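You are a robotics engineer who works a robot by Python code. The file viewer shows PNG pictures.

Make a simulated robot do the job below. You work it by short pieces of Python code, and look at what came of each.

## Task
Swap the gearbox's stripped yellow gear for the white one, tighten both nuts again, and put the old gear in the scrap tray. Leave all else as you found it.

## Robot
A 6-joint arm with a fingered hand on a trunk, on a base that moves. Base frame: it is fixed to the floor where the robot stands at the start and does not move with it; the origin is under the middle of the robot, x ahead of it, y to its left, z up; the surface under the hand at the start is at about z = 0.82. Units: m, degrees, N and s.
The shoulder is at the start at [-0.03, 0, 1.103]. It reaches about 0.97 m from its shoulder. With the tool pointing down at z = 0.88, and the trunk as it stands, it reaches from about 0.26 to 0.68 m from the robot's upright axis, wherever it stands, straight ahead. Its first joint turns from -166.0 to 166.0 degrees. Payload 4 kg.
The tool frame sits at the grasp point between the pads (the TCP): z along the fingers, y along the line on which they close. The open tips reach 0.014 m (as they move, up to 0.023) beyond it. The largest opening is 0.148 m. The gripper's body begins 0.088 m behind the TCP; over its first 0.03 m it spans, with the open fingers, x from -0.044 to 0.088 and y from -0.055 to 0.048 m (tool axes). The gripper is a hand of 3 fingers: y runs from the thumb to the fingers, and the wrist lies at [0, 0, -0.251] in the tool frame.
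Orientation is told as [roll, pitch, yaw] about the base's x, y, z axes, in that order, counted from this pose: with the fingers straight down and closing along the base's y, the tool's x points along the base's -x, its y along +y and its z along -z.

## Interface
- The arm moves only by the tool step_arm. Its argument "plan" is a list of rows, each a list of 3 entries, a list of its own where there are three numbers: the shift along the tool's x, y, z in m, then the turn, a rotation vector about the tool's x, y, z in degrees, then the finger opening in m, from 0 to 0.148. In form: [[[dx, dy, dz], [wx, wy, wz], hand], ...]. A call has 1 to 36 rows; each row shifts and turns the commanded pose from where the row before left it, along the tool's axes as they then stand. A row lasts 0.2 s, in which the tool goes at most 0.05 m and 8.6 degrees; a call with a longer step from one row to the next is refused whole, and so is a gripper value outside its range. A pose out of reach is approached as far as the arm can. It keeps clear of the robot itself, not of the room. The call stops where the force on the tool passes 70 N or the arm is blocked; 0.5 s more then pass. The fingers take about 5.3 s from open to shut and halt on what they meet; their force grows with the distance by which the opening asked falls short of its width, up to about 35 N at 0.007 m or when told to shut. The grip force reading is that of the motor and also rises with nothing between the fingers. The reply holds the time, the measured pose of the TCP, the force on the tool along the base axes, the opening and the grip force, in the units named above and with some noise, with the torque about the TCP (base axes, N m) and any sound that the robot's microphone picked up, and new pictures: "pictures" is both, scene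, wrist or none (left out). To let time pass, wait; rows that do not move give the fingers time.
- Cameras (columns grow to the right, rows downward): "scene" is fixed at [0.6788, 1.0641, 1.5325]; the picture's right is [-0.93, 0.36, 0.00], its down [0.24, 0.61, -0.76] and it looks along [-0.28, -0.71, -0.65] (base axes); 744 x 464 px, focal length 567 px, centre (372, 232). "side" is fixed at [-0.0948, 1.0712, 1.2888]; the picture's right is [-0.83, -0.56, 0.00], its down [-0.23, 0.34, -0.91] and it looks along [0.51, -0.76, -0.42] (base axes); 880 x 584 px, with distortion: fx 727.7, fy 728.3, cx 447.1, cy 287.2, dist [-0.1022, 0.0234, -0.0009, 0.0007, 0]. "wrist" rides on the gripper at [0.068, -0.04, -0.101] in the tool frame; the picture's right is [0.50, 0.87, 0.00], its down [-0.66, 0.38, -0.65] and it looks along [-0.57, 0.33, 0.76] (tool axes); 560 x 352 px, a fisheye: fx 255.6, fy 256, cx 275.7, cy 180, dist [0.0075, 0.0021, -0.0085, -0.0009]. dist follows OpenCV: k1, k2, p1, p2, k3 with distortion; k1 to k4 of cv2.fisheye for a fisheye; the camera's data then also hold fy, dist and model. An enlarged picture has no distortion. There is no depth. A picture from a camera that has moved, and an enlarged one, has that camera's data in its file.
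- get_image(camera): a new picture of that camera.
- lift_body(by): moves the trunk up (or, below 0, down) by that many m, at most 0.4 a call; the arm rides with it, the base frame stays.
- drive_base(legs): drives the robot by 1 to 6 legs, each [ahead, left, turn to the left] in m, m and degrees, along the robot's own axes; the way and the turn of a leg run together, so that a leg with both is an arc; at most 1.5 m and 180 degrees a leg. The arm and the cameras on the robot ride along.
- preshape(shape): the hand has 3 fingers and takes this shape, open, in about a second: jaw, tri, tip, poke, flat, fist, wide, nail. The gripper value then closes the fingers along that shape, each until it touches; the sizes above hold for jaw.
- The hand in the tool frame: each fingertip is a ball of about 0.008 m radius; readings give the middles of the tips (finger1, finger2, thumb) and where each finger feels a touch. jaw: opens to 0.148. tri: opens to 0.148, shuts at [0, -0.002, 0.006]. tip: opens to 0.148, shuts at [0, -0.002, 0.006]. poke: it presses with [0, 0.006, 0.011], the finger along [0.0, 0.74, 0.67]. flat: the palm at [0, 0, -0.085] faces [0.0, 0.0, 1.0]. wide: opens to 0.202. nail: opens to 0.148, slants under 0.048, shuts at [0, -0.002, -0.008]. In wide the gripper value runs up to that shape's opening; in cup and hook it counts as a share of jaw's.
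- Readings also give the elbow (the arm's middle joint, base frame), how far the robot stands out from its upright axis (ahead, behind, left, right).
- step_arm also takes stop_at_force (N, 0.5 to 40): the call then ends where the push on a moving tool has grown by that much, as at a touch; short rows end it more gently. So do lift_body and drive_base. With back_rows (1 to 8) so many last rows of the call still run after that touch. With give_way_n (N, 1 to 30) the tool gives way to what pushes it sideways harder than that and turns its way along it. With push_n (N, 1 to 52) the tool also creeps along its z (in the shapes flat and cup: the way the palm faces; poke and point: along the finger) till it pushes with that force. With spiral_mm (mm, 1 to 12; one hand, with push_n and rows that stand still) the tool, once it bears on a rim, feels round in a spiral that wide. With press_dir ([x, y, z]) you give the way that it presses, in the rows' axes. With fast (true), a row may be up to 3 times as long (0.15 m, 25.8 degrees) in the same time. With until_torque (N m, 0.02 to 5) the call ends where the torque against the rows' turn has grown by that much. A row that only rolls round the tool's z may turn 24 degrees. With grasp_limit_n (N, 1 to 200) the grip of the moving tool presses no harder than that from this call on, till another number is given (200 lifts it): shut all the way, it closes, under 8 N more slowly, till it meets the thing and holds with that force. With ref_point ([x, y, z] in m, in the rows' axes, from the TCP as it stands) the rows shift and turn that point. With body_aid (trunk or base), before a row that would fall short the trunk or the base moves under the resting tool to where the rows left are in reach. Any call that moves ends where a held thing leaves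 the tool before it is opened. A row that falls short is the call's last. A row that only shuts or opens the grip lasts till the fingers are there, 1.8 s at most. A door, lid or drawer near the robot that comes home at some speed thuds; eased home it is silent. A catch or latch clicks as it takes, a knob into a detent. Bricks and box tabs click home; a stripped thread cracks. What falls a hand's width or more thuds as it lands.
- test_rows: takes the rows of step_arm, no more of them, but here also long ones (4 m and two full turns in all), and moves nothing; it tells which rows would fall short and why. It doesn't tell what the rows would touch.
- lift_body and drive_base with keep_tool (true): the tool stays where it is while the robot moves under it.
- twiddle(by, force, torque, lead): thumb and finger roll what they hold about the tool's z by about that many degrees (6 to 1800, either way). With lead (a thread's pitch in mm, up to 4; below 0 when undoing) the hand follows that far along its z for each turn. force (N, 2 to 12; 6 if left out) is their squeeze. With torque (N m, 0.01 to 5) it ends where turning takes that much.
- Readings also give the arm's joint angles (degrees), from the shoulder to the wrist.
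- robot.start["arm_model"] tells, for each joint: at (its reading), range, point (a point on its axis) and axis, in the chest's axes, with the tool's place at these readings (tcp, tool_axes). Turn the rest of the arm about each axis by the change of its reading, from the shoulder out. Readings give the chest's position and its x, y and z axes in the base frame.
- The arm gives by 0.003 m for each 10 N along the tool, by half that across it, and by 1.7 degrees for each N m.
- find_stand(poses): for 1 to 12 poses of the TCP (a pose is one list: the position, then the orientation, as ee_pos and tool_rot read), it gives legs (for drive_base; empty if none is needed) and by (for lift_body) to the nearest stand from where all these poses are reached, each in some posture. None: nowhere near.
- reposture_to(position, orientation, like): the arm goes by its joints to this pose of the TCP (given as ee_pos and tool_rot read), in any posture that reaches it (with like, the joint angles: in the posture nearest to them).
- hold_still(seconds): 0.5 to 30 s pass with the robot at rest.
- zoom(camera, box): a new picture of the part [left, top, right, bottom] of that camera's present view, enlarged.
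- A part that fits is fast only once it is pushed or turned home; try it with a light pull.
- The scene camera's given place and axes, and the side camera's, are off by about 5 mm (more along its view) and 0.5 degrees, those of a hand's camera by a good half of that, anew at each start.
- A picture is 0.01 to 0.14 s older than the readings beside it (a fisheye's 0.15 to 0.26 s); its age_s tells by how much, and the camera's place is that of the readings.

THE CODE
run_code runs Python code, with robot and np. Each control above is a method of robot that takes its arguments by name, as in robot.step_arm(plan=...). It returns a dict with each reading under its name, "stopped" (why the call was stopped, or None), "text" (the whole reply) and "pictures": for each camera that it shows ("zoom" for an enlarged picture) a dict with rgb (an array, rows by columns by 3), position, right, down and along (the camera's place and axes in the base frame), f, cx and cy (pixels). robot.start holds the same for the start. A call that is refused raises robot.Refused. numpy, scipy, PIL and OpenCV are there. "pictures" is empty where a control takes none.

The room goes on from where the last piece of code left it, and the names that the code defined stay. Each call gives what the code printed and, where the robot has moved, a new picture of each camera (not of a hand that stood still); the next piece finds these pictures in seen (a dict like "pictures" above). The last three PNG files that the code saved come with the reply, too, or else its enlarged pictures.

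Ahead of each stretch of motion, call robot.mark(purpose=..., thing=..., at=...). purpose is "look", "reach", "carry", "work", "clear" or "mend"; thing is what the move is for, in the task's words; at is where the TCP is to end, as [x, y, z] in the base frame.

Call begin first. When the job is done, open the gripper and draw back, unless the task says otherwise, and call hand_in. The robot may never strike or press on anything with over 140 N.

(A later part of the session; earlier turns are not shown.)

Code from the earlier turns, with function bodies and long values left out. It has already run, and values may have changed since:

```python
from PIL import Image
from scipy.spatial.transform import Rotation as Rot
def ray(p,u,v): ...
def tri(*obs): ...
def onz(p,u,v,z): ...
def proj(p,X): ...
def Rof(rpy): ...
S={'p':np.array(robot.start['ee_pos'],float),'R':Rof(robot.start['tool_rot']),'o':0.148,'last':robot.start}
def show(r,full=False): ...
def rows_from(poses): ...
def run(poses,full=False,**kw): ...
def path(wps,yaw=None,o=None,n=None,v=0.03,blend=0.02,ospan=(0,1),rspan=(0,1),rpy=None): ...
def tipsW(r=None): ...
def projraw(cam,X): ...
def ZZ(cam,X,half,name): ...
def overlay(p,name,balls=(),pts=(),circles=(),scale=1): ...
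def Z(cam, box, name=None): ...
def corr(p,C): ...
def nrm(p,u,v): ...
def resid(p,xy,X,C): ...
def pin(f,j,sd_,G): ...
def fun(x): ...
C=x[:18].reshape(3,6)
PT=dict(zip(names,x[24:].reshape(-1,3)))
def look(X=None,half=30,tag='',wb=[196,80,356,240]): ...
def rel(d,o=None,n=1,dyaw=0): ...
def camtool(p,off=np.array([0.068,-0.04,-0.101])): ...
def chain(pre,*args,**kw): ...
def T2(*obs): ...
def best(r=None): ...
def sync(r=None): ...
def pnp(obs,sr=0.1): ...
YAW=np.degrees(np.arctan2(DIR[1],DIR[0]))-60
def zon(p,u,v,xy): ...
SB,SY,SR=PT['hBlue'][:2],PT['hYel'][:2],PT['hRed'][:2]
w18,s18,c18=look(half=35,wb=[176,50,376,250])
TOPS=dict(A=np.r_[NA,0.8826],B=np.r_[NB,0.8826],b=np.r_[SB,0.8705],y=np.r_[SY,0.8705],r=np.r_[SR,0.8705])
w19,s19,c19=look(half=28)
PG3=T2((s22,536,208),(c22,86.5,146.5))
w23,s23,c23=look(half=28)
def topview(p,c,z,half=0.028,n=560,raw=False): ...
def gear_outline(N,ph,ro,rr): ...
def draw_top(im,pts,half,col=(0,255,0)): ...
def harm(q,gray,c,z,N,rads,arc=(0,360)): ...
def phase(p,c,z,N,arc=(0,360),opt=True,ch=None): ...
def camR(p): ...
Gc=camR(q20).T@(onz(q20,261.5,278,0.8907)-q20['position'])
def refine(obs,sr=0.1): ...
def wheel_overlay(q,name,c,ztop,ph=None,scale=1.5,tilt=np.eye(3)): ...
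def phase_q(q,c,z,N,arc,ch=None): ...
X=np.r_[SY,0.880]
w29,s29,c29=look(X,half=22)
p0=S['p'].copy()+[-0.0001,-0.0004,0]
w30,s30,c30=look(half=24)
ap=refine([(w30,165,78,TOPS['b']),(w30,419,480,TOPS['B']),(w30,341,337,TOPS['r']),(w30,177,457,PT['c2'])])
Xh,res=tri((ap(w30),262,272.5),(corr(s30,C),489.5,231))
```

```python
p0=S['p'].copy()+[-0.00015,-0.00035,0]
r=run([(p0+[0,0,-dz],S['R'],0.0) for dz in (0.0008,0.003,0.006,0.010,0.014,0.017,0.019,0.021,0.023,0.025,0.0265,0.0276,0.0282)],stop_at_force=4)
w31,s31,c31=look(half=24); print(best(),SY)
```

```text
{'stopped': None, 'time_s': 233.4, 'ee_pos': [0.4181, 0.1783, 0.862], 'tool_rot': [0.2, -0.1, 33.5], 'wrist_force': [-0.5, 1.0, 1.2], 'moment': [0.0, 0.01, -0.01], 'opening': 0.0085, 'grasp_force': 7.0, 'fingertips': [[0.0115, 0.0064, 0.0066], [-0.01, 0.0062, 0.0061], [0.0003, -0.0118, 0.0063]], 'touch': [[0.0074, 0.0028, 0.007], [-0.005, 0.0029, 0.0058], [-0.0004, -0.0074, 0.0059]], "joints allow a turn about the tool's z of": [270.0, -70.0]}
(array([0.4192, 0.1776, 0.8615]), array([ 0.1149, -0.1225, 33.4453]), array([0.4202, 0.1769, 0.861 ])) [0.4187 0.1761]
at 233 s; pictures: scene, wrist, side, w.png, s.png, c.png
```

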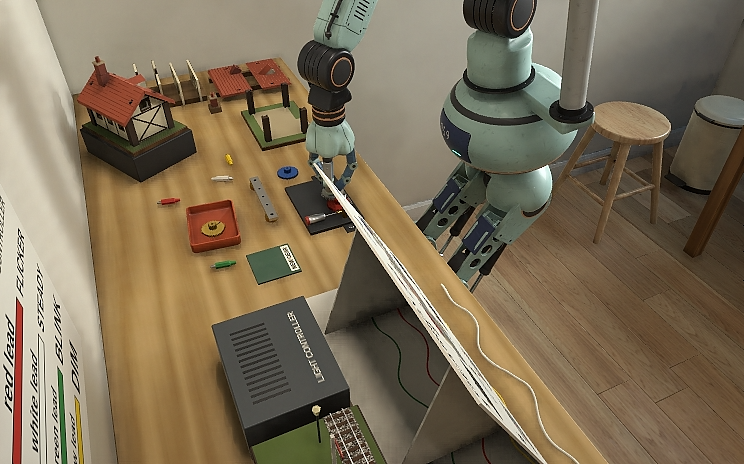

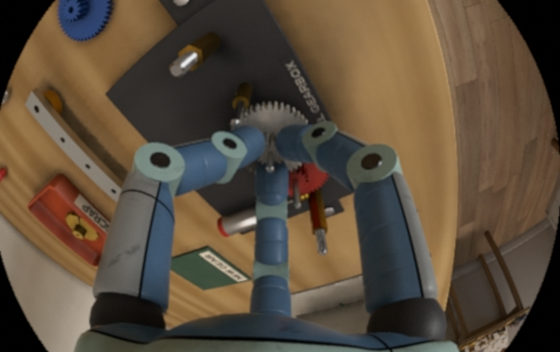

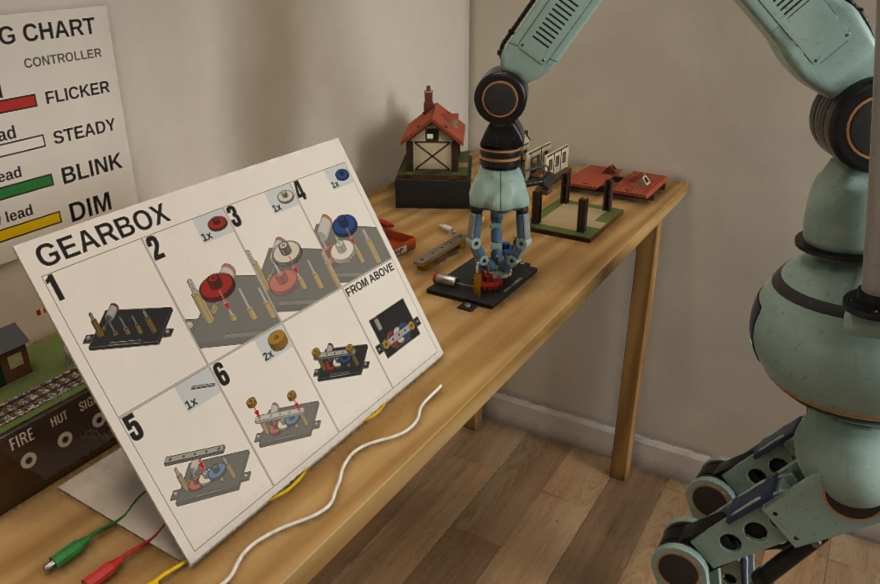

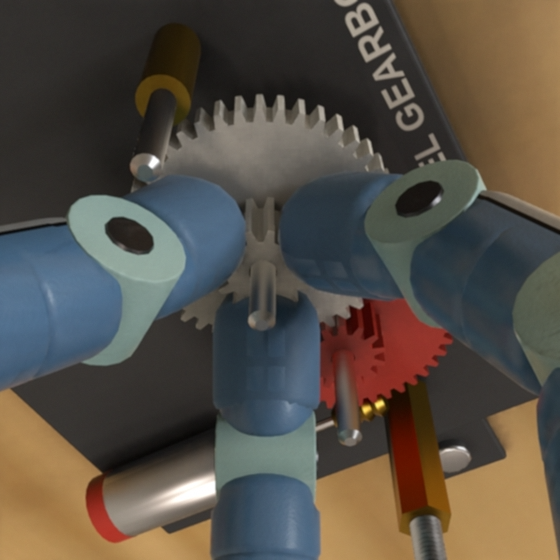

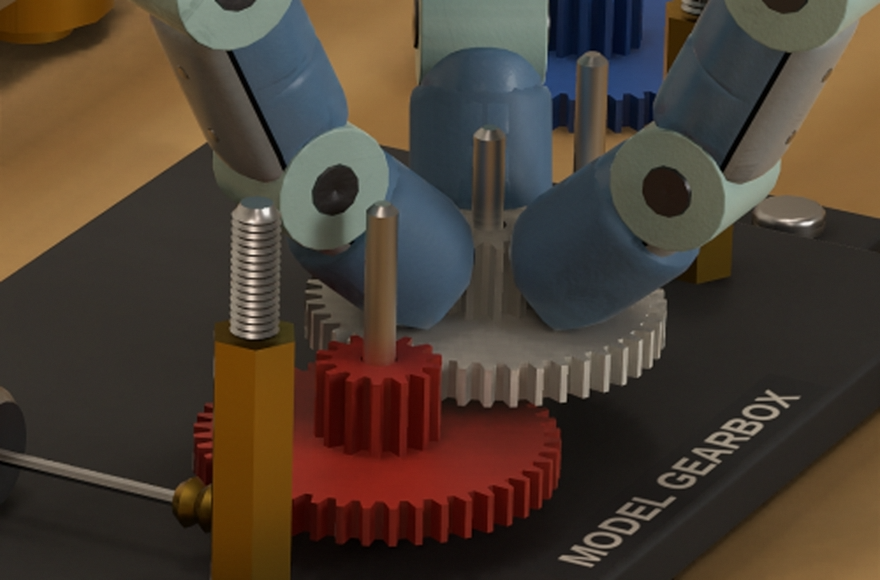

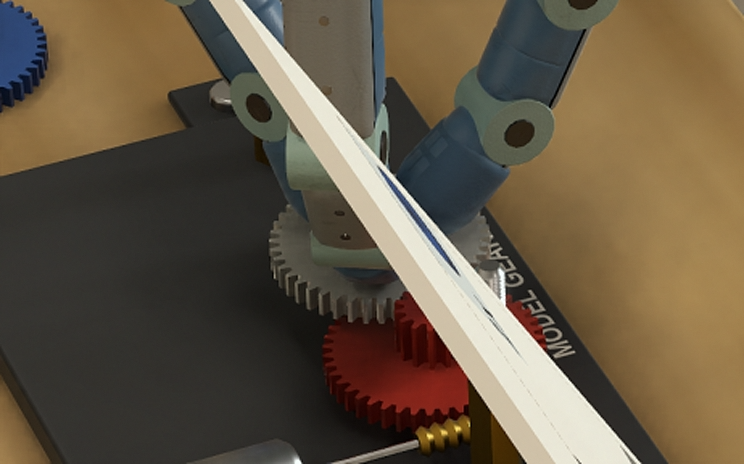

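```python
print('white top',zon(s31,487,224,SY))
p0=S['p'].copy()
robot.mark(purpose='clear',thing='white gear',at=list(p0))
run(rel([0,0,0.0004],o=0.022)+rel([0,0,0.0004],o=0.022))
sync(); p0=S['p'].copy()
BG=PG3[0]
robot.mark(purpose='reach',thing='blue gear',at=[*BG[:2],0.840])
r=run(path([[*p0[:2],0.925],[*BG[:2],0.925],[*BG[:2],0.858]],yaw=YAW+2.3,o=0.026,n=13,blend=0.03,ospan=(0.3,1),rspan=(0.3,1)))
w32=Z('wrist',[196,60,356,220],'w.png'); print(best(),BG)
g1=ZZ('side',[*SY,0.852],14,'g1.png'); g2=ZZ('scene',[*SY,0.85],20,'g2.png')
print('white pinion',phase(g1,SY,0.8569,14),'red',phase(g1,SR,0.8493,14,ch=0))
```

```text
white top (np.float64(0.8572), 0.14)
{'stopped': None, 'time_s': 234.9, 'ee_pos': [0.4181, 0.1783, 0.8617], 'tool_rot': [0.2, -0.1, 33.5], 'wrist_force': [0.3, 1.1, 0.5], 'moment': [-0.01, -0.01, -0.01], 'opening': 0.0219, 'grasp_force': 0.1, 'fingertips': [[0.0142, 0.0077, 0.0026], [-0.0112, 0.0061, 0.0045], [0.0002, -0.0149, 0.0038]], 'touch': [None, [-0.0054, 0.0031, 0.0047], None], "joints allow a turn about the tool's z of": [270.0, -70.0]}
{'stopped': None, 'time_s': 238.0, 'ee_pos': [0.4778, 0.044, 0.8579], 'tool_rot': [0.0, 0.4, 36.0], 'wrist_force': [-0.5, -0.1, -0.2], 'moment': [0.03, 0.0, 0.03], 'opening': 0.0256, 'grasp_force': 0.0, 'fingertips': [[0.0176, 0.0113, 0.0063], [-0.0178, 0.0111, 0.006], [0.0, -0.0209, 0.0061]], "joints allow a turn about the tool's z of": [290.0, -50.0]}
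(array([0.4778, 0.0432, 0.8584]), array([ 0.0346,  0.4038, 36.0154]), array([0.4777, 0.0424, 0.859 ])) [0.4796 0.0443 0.8353]
white pinion (np.float64(4.83), np.float64(21.3), array([0.4189, 0.176 ])) red (np.float64(17.37), np.float64(14.7), array([0.4174, 0.2053]))
at 238 s; pictures: scene, wrist, side, w.png, g1.png, g2.png
```

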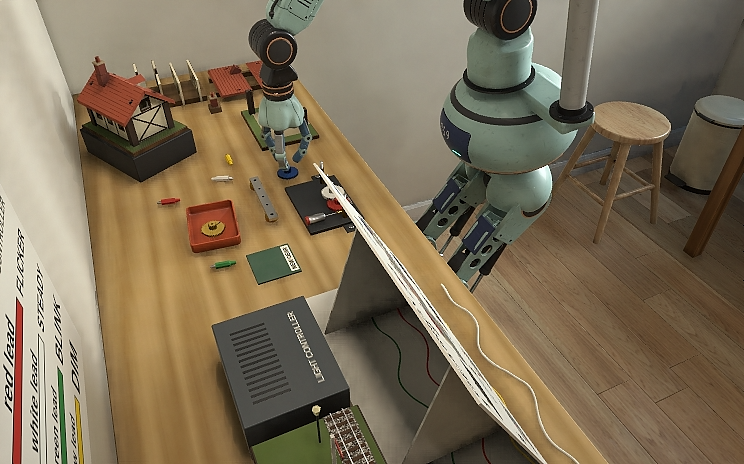

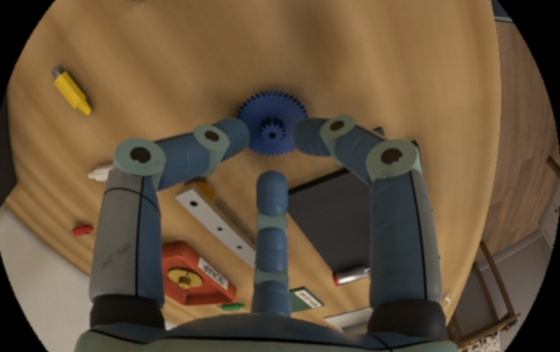

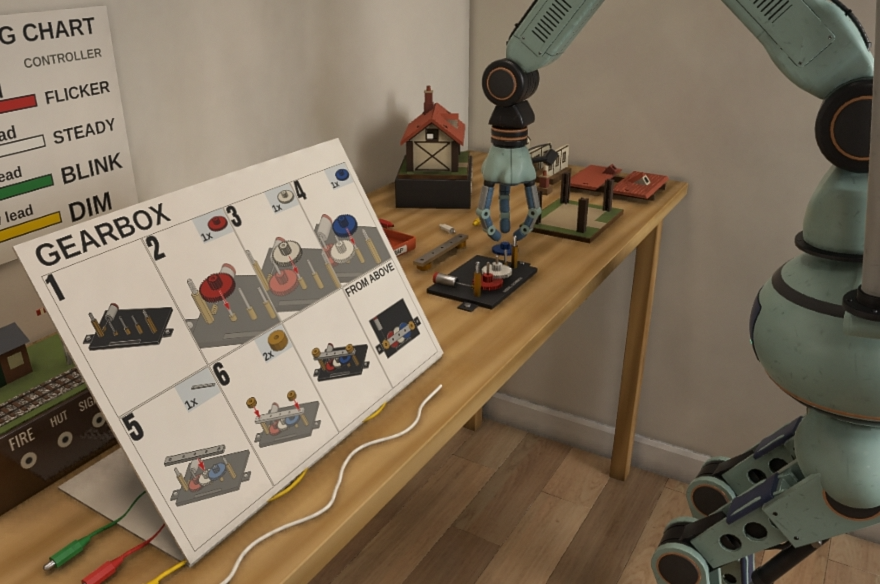

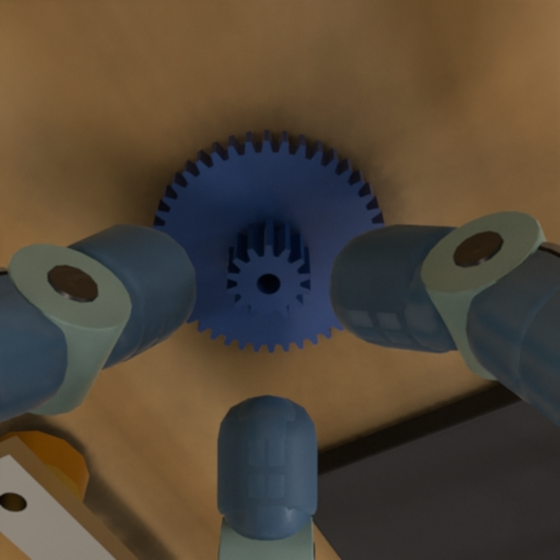

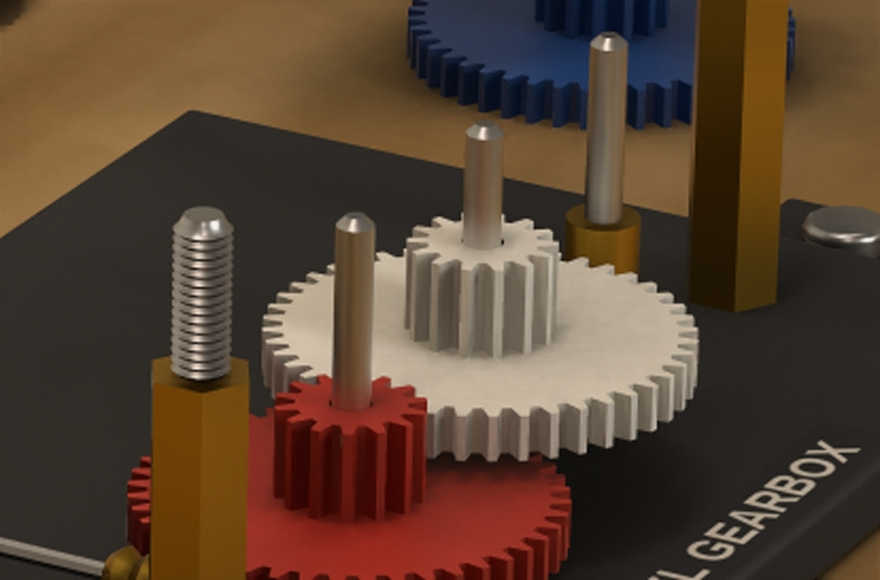

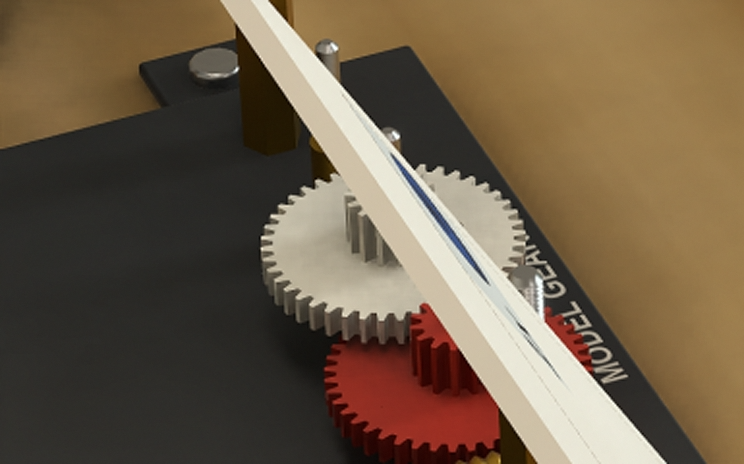

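```python
im1=topview(g1,SY,0.8569,half=0.012); draw_top(im1,gear_outline(14,20.3,0.008,0.0058),0.012)
im2=topview(g1,SY,0.8464); draw_top(im2,gear_outline(44,7.64,0.023,0.0208),0.028)
Image.fromarray(np.hstack([im1,im2])).save('a.png')
q=corr(w32,C); Xg=onz(q,268.5,283.5,0.836); Hh=q['position']+camR(q)@Gc; d=Xg-Hh; print(Xg,Hh,d)
d2=np.r_[BG[:2],0.8398]-best()[0]; print(d2)
print(phase_q(q,Xg[:2],0.8255,44,(197,295),ch=2),phase_q(q,Xg[:2],0.8255,44,(33,99),ch=2),phase(w32,Xg[:2],0.8255,44,ch=2))
wheel_overlay(q,'w.png',Xg[:2],0.836,0.5)
```

```text
[0.4777 0.0416 0.836 ] [0.4795 0.0431 0.8543] [-0.0018 -0.0016 -0.0183]
[ 0.0018  0.0011 -0.0186]
(np.float64(1.48), np.float64(14.2)) (np.float64(1.18), np.float64(10.4)) (np.float64(1.35), np.float64(8.6), array([0.4779, 0.0417]))
at 238 s; pictures: a.png, w.png
```

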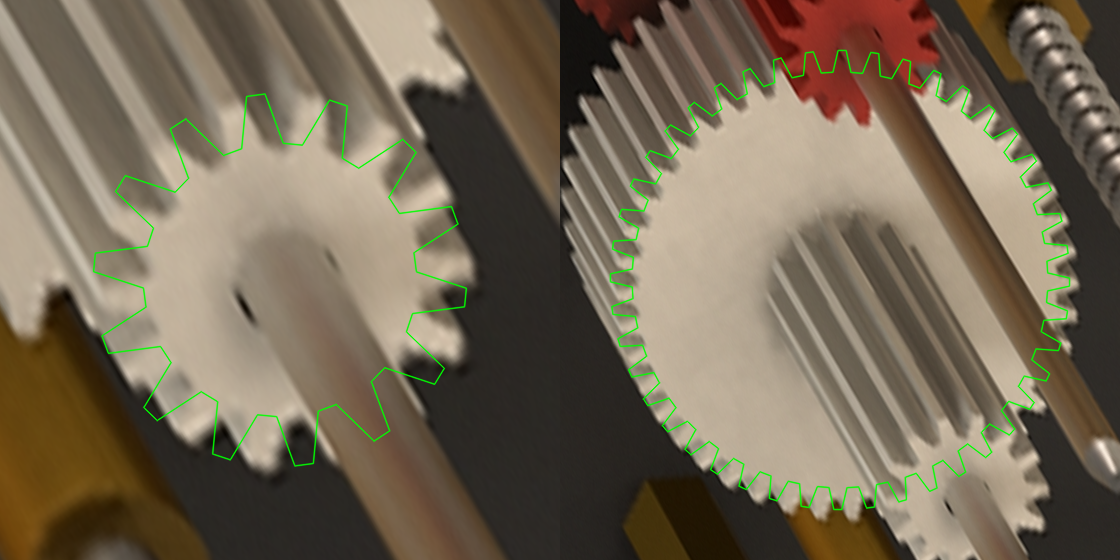

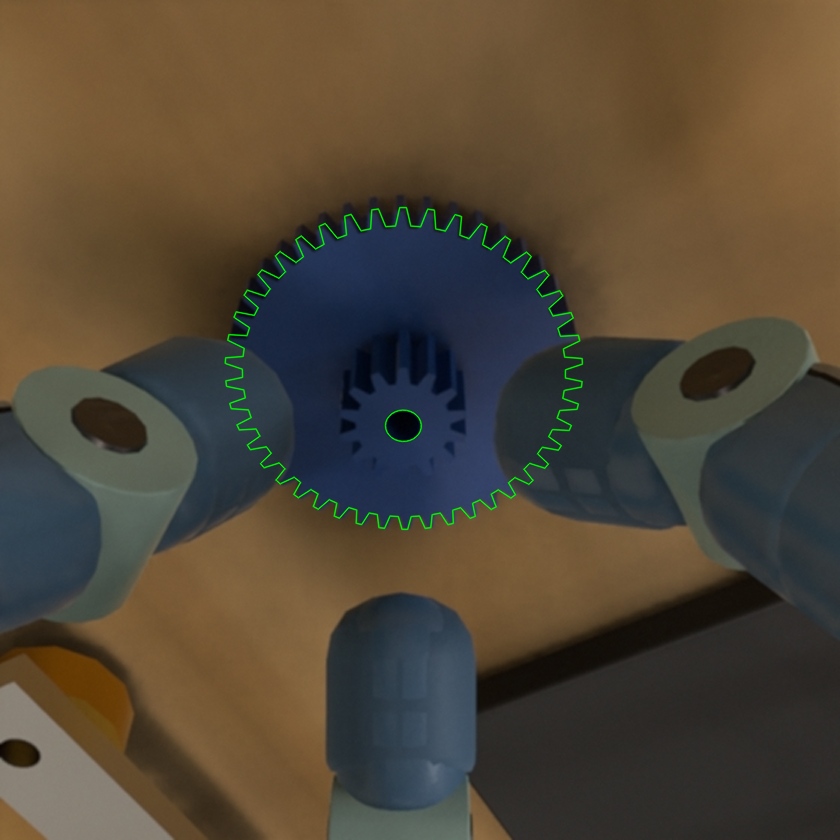

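```python
s32=ZZ('side',BG+[0,0,0.012],28,'s.png'); c32=ZZ('scene',BG+[0,0,0.012],28,'c.png')
```

```text
at 238 s; pictures: s.png, c.png
```

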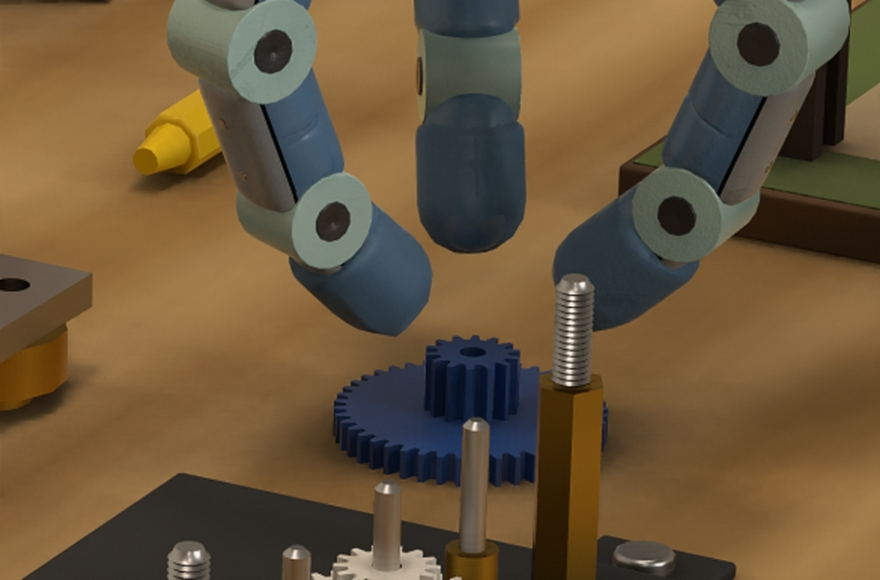

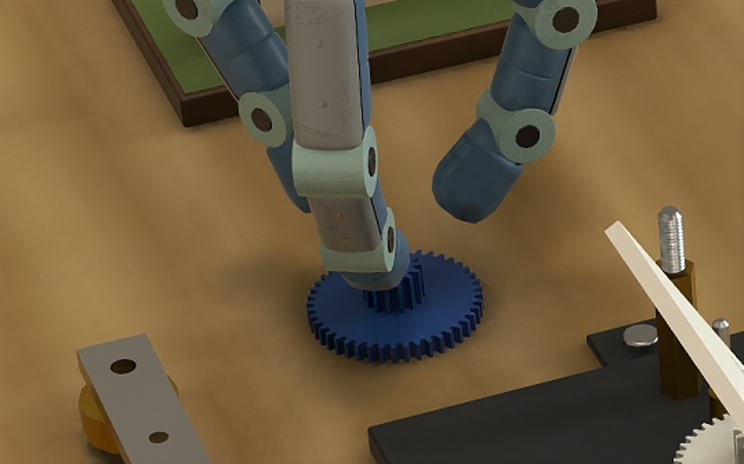

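```python
def handc(s,c,f2s,f2c,f1s,f1c,yaw,w=0.0078):
    a=T2((s,*f2s),(c,*f2c))[0]; b=T2((s,*f1s),(c,*f1c))[0]
    m=(a+b)/2; h=np.linalg.norm(a-b)/2; r_=(h+w*0.5)/0.866; fw=r_*0.5+w*0.866
    az=np.radians(yaw+90); return m-fw*np.array([np.cos(az),np.sin(az),0])-[0,0,0.0116]
print('18',handc(s18,c18,(325,221),(386,239),(644,223),(507,148),33.67),handc(s18,c18,(269,70),(376,173),(716,71),(544,49),33.67,0.0094),SB)
print('19',handc(s19,c19,(264,32),(380,151),(735,32),(529,22),33.7,0.0094),SB)
print('32',handc(s32,c32,(333,221),(390,240),(677,215),(527,136),36.0),handc(s32,c32,(273,51),(372,162),(758,43),(567,20),36.0,0.0094),BG)
print(zon(s32,473,351.5,BG[:2]),zon(c32,395.5,298,BG[:2]))
```

```text
18 [0.4198 0.1469 0.8917] [0.4207 0.1459 0.9234] [0.4207 0.147 ]
19 [0.4237 0.1414 0.8955] [0.4207 0.147 ]
32 [0.4786 0.0429 0.8565] [0.4792 0.0426 0.8884] [0.4796 0.0443 0.8353]
(np.float64(0.8356), -0.2) (np.float64(0.8251), 0.08)
at 238 s; pictures: none, as the robot has not moved
```

```python
qq=S['p']+[-0.0001,0.0012,-0.0184]
S['R']=Rof(best()[1]); Ry=Rof([0,0,33.0])
r=run([(qq+[0,0,dz],Ry,0.023) for dz in (0.013,0.008,0.004,0.0015,0.0003)],stop_at_force=3)
print(best())
if best()[0][2]<0.842:
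    r=run(rel([0,0,0],o=0.0),grasp_limit_n=7)
    w33=Z('wrist',[196,80,356,240])
    if r.get('touch') and all(t is not None for t in r['touch']):
        robot.mark(purpose='carry',thing='blue gear',at=[*SB,0.868])
        sync(); p0=S['p'].copy()
        r=run(path([[*p0[:2],0.93],[*SB,0.935],[*SB,0.896]],yaw=35.0,n=12,blend=0.022))
w34,s34,c34=look(np.r_[SB,0.882],half=24); print(best(),SB)
```

```text
{'stopped': "stopped in row 5: the force on the tool changed by as much as was asked; the commanded pose now lies on the row's line, as far along as the tool got", 'time_s': 239.8, 'ee_pos': [0.4787, 0.0447, 0.8404], 'tool_rot': [0.1, -0.2, 32.9], 'wrist_force': [-0.7, 0.9, 1.1], 'moment': [0.0, 0.0, 0.03], 'opening': 0.0238, 'grasp_force': 0.1, 'fingertips': [[0.0162, 0.0105, 0.005], [-0.0161, 0.009, 0.0059], [0.0005, -0.0192, 0.006]], 'touch': [None, [-0.0152, 0.0093, 0.0153], None], "joints allow a turn about the tool's z of": [290.0, -50.0], 'stopped in row 5': "the force on the tool changed by as much as was asked; the commanded pose now lies on the row's line, as far along as the tool got"}
(array([0.4792, 0.0445, 0.8402]), array([ 0.0336, -0.2829, 32.8943]), array([0.4798, 0.0443, 0.8399]))
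{'stopped': None, 'time_s': 241.5, 'ee_pos': [0.4787, 0.0446, 0.8408], 'tool_rot': [0.0, -0.2, 32.9], 'wrist_force': [-0.5, 0.6, 0.9], 'mean force': [-0.18, 0.07, 1.94], 'moment': [-0.06, 0.04, -0.02], 'opening': 0.0085, 'grasp_force': 6.7, 'fingertips': [[0.0121, 0.0086, 0.0055], [-0.007, 0.0038, 0.0049], [-0.0008, -0.0125, 0.0055]], 'touch': [[0.0086, 0.0035, 0.0077], [-0.0023, 0.0011, 0.0053], [0.0017, -0.008, 0.0073]], "joints allow a turn about the tool's z of": [290.0, -50.0]}
{'stopped': None, 'time_s': 244.4, 'ee_pos': [0.4204, 0.1491, 0.8942], 'tool_rot': [-0.1, -0.1, 35.0], 'wrist_force': [0.0, 0.0, -0.1], 'moment': [-0.03, 0.0, 0.03], 'opening': 0.0091, 'grasp_force': 6.6, 'fingertips': [[0.0121, 0.0074, 0.0052], [-0.0058, 0.0036, 0.0046], [-0.0008, -0.0125, 0.0055]], 'touch': [[0.0084, 0.0041, 0.0067], [-0.001, 0.0012, 0.0054], [0.0006, -0.0082, 0.0062]], "joints allow a turn about the tool's z of": [270.0, -70.0]}
(array([0.4208, 0.1493, 0.8944]), array([-0.0499, -0.0828, 34.9018]), array([0.4212, 0.1495, 0.8946])) [0.4207 0.147 ]
at 244 s; pictures: scene, wrist, side, w.png, s.png, c.png
```

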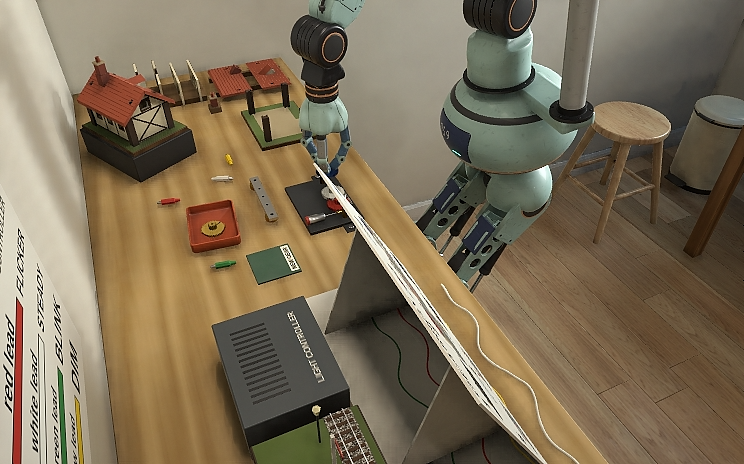

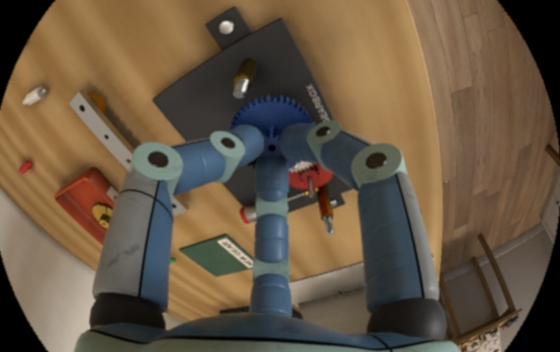

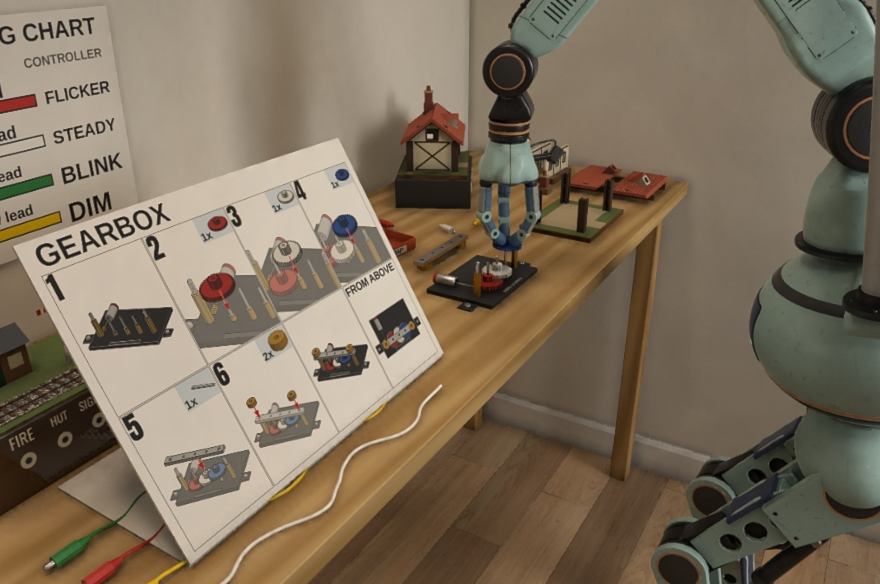

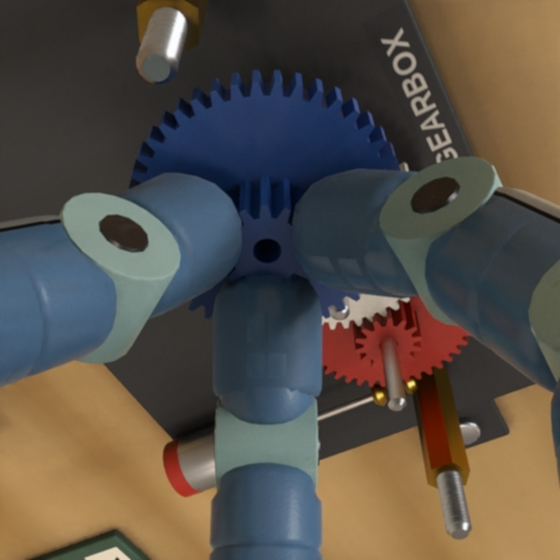

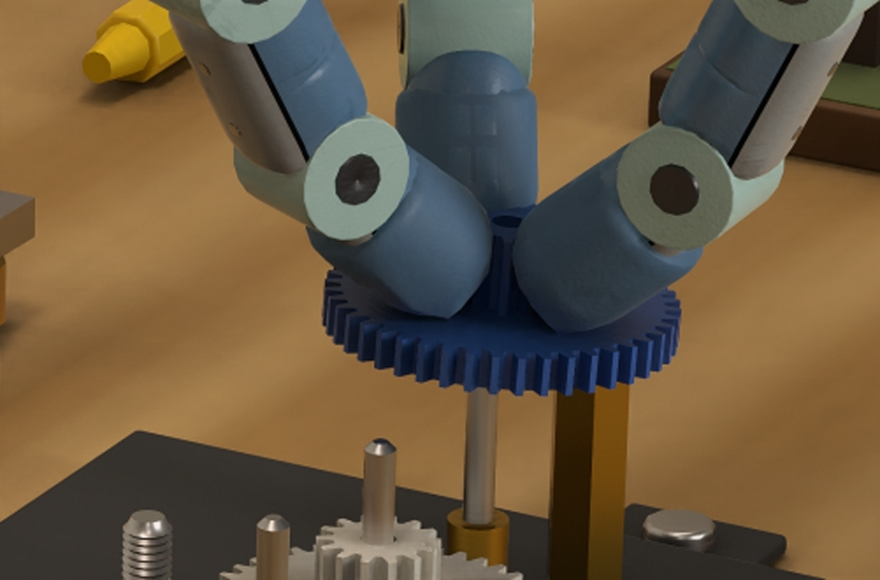

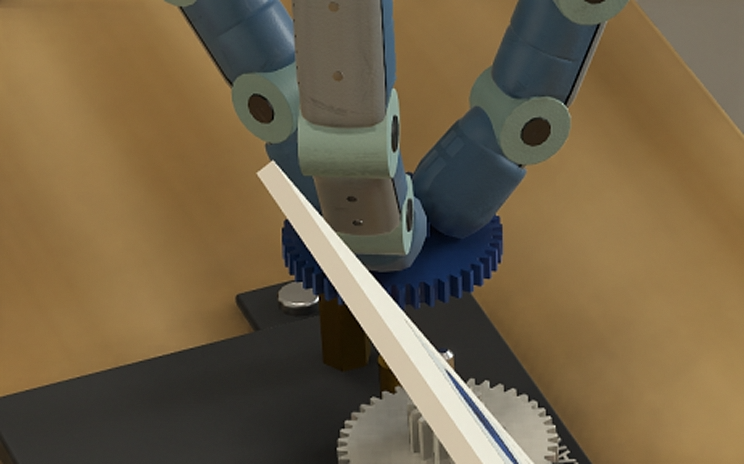

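```python
ap=refine([(w34,155,66,TOPS['A']),(w34,460,531,TOPS['B']),(w34,397,406,TOPS['r']),(w34,340,314,TOPS['y'])])
Xh,res=tri((ap(w34),267,250.5),(corr(s34,C),507,220)); print(Xh,res,(SB-Xh[:2])*1000)
print('side lat',zon(s34,507,220,SB),zon(s34,502,298,SB),'shaft',zon(s34,481.5,400,SB),'scene lat',zon(c34,392,230,SB))
def bright(q,g=0.55):
    q=dict(q); q['rgb']=(255*(q['rgb']/255.)**g).astype(np.uint8); return q
V=[bright(ap(w34)),bright(corr(s34,C)),bright(corr(c34,C))]
ph=phase_q(V[0],Xh[:2],Xh[2]-0.0105,44,(202,284),ch=2); print(ph)
for q,n in zip(V,('w.png','s.png','c.png')): wheel_overlay(q,n,Xh[:2],Xh[2],ph[0])
```

```text
pnp shift [-0.1879 -0.5649 -0.4944] res [-0.    0.08 -0.07  0.17  0.07 -0.15  0.   -0.13]
[0.4194 0.1445 0.8906] [0.0, 0.0] [1.3638 2.5707]
side lat (np.float64(0.8912), -2.44) (np.float64(0.8804), -2.17) shaft (np.float64(0.8661), 0.01) scene lat (np.float64(0.882), -0.71)
(np.float64(3.68), np.float64(15.6))
at 244 s; pictures: w.png, s.png, c.png
```

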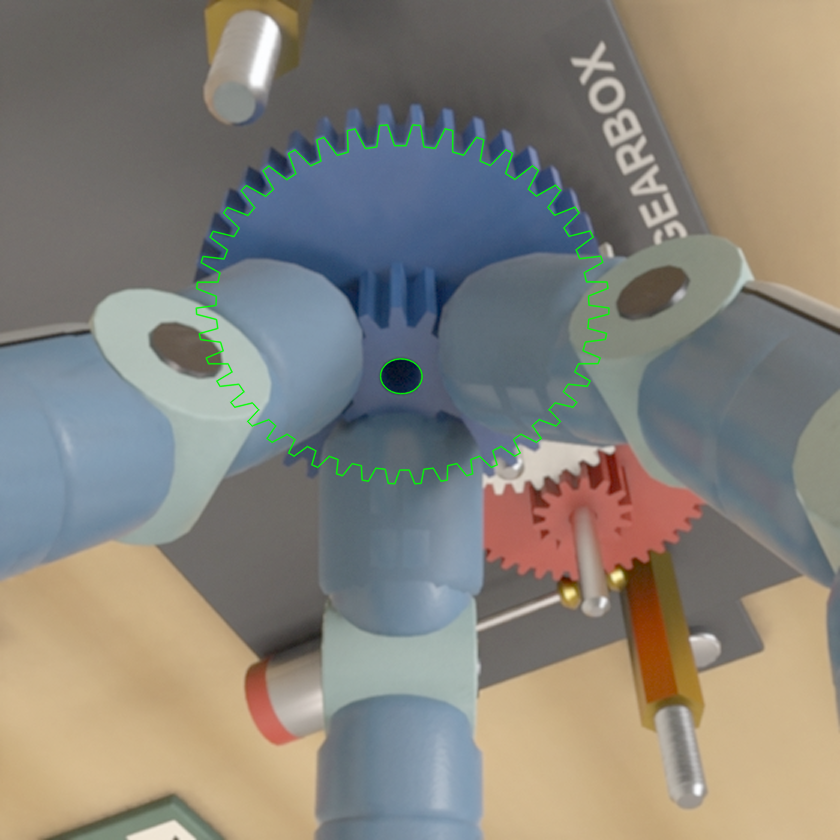

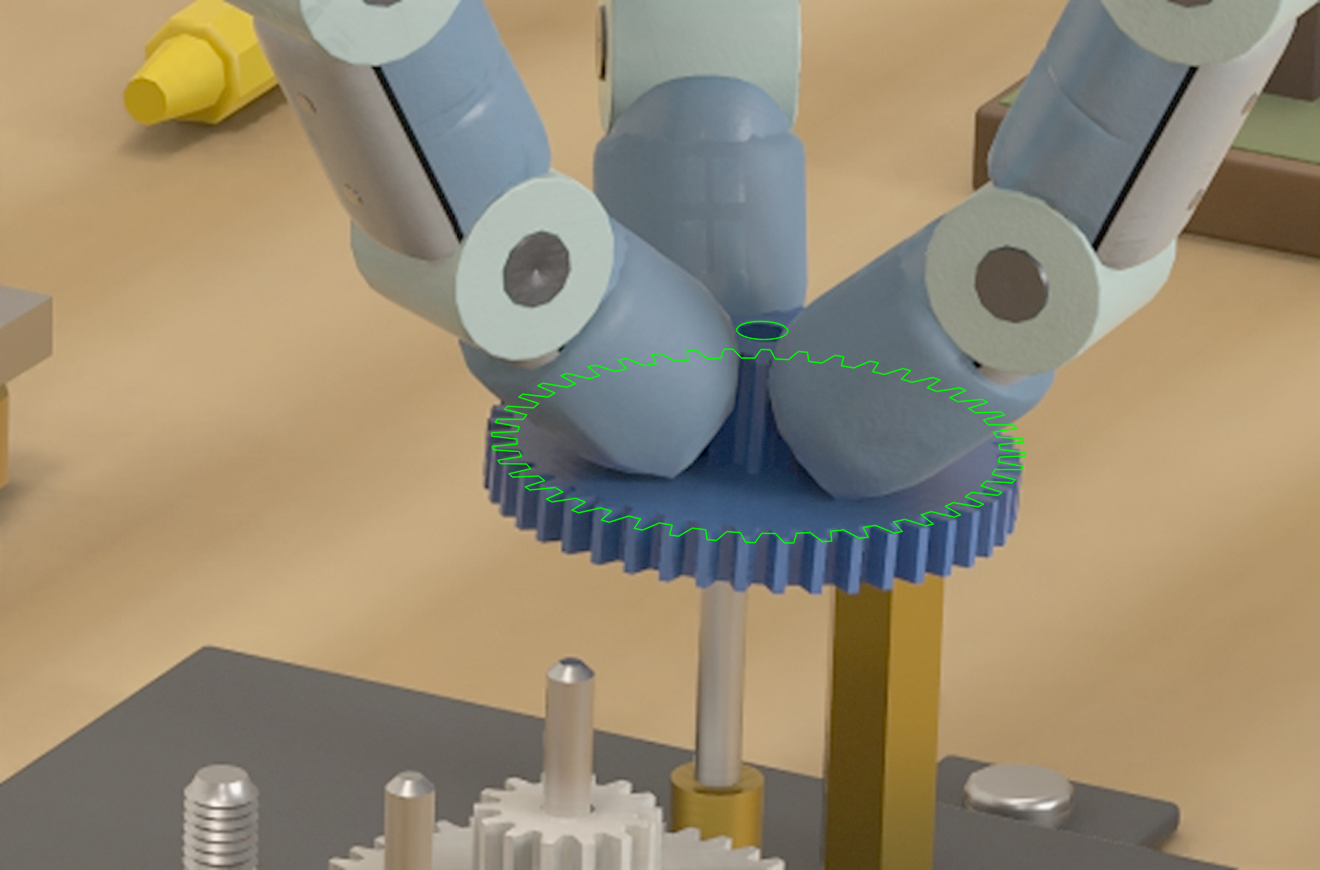

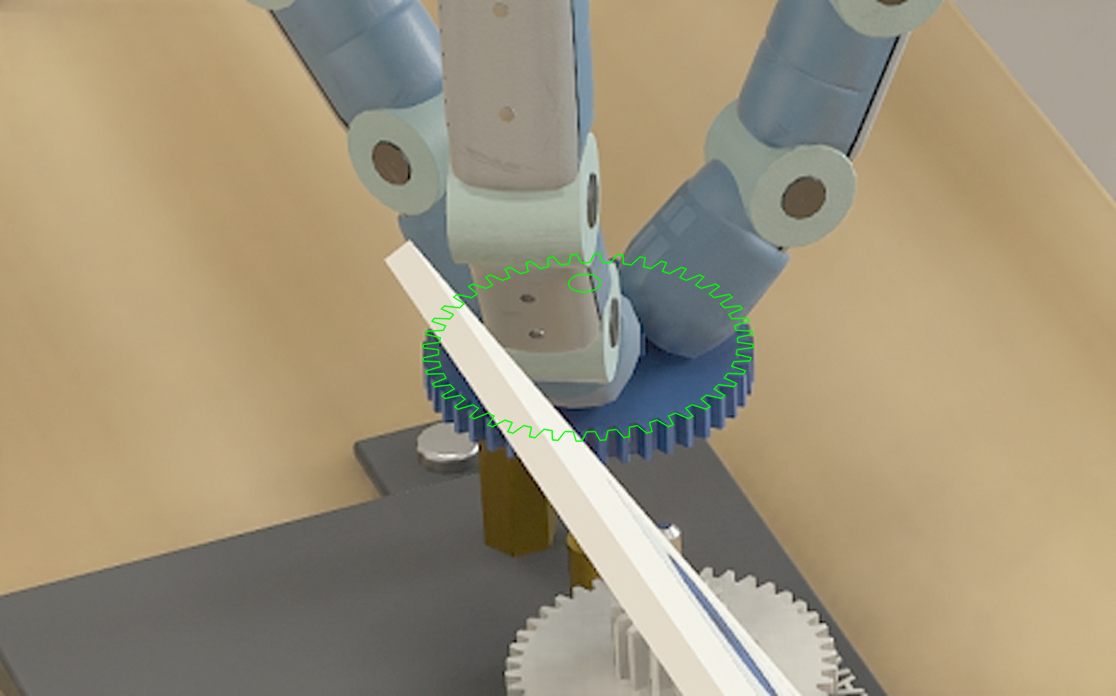

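```python
p0=S['p'].copy()
ax=np.array([-np.sin(np.radians(45)),np.cos(np.radians(45)),0])
Rn=Rot.from_rotvec(ax*np.radians(1.0)).as_matrix()@S['R']
r=run([(p0+d,Rn,0.0) for d in ([0.001,0.0017,-0.001],[0.00145,0.0024,-0.0027])])
w35,s35,c35=look(np.r_[SB,0.880],half=24); print(best(),SB)
for q,n in ((bright(corr(s35,C)),'s.png'),(bright(corr(c35,C)),'c.png')): wheel_overlay(q,n,SB,0.8879,3.14)
```

```text
{'stopped': None, 'time_s': 245.1, 'ee_pos': [0.4233, 0.1508, 0.8925], 'tool_rot': [-0.3, 0.8, 34.9], 'wrist_force': [-2.1, -0.3, -0.4], 'moment': [-0.01, 0.02, -0.01], 'opening': 0.0091, 'grasp_force': 7.3, 'fingertips': [[0.0106, 0.0083, 0.0055], [-0.0072, 0.0053, 0.0053], [-0.0008, -0.0125, 0.0055]], 'touch': [[0.0068, 0.0031, 0.0061], [-0.0021, 0.0017, 0.0066], [0.0005, -0.0063, 0.0057]], "joints allow a turn about the tool's z of": [270.0, -70.0]}
(array([0.4231, 0.1504, 0.8924]), array([-0.278 ,  0.8296, 34.8942]), array([0.4228, 0.15  , 0.8922])) [0.4207 0.147 ]
at 245 s; pictures: scene, wrist, side, w.png, s.png, c.png
```

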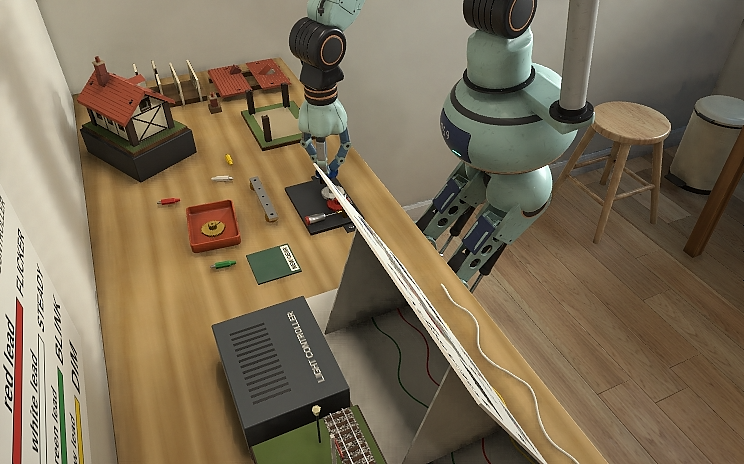

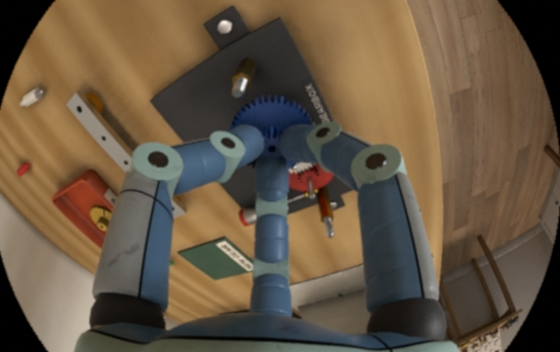

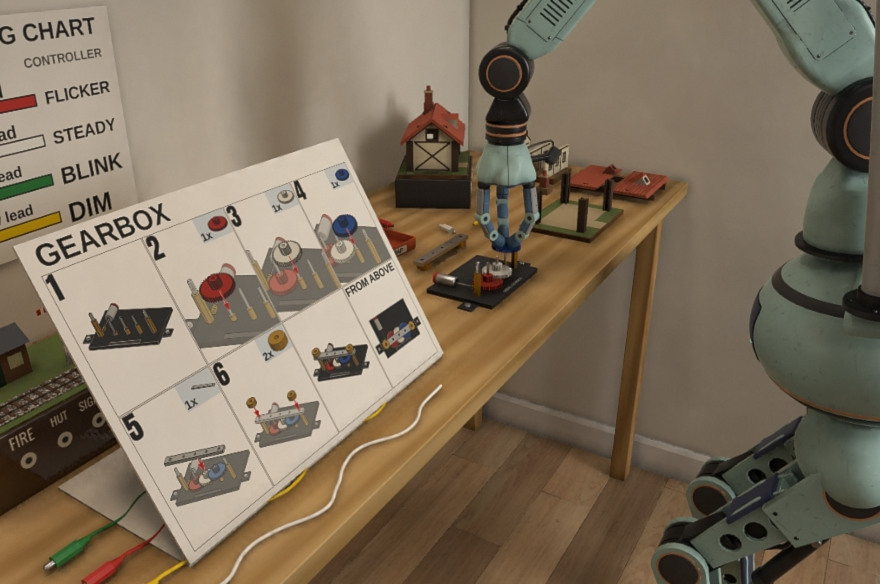

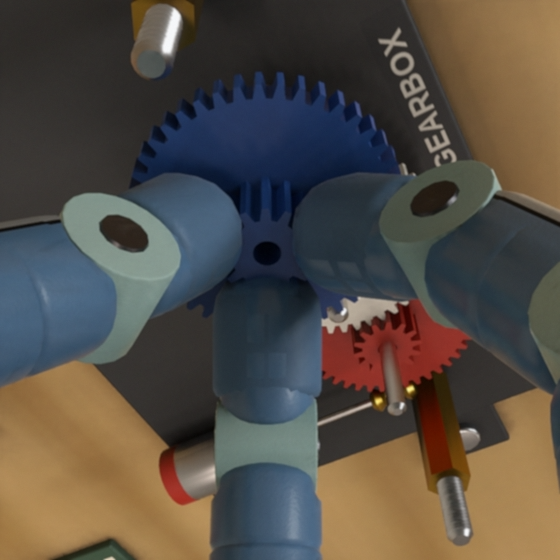

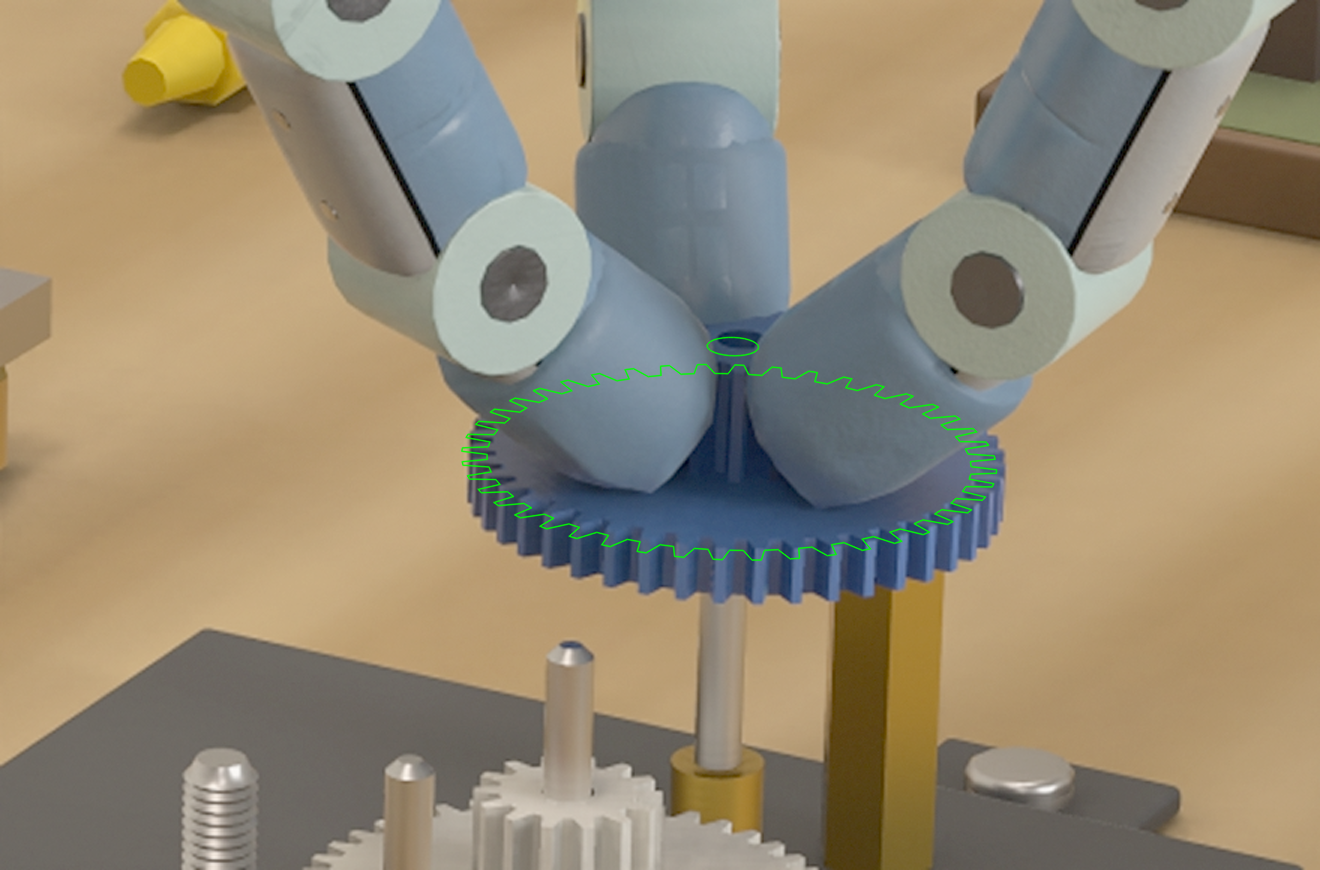

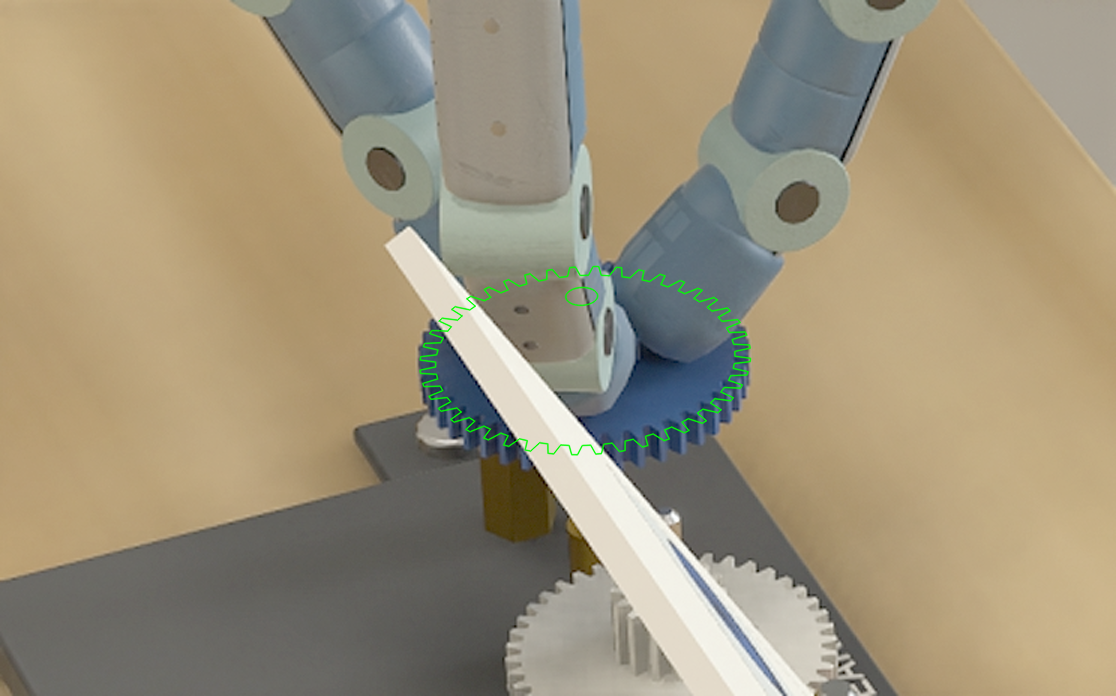

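```python
ap=refine([(w35,149,64,TOPS['A']),(w35,461.5,537,TOPS['B']),(w35,396,411,TOPS['r']),(w35,338,317,TOPS['y'])])
Xh,res=tri((ap(w35),267,252.5),(corr(s35,C),492.5,227)); print(Xh,res,(SB-Xh[:2])*1000)
dxy=0.5*(SB-Xh[:2])+0.5*np.array([0.00025,0.00086])
if np.linalg.norm(dxy-[0.00025,0.00086])<0.0004:
    p0=S['p'].copy()+np.r_[dxy,0]
    r=run([(p0+[0,0,-dz],S['R'],0.0) for dz in (0.0004,0.0014,0.003,0.005,0.008,0.011,0.014,0.016,0.018,0.020,0.022,0.0235,0.0244)],stop_at_force=4)
w36,s36,c36=look(half=24); print(best(),SB)
```

```text
pnp shift [-1.7326  0.0948  0.251 ] res [ 0.2  -0.07 -0.3   0.37  0.1  -0.19  0.04 -0.12]
[0.4201 0.1465 0.8883] [0.2, 0.2] [0.6682 0.5663]
{'stopped': None, 'time_s': 248.0, 'ee_pos': [0.4209, 0.1519, 0.8685], 'tool_rot': [-0.3, 0.8, 34.9], 'wrist_force': [-2.0, 0.0, -0.4], 'moment': [-0.02, 0.04, -0.03], 'opening': 0.0081, 'grasp_force': 7.0, 'fingertips': [[0.0111, 0.0067, 0.0066], [-0.0066, 0.0051, 0.0063], [-0.0008, -0.0125, 0.0055]], 'touch': [[0.0077, 0.0032, 0.0055], [-0.0022, 0.001, 0.0061], [0.0011, -0.0078, 0.0056]], "joints allow a turn about the tool's z of": [270.0, -70.0]}
(array([0.4221, 0.1515, 0.8687]), array([-0.3317,  0.767 , 34.8592]), array([0.4233, 0.1511, 0.8689])) [0.4207 0.147 ]
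at 248 s; pictures: scene, wrist, side, w.png, s.png, c.png
```

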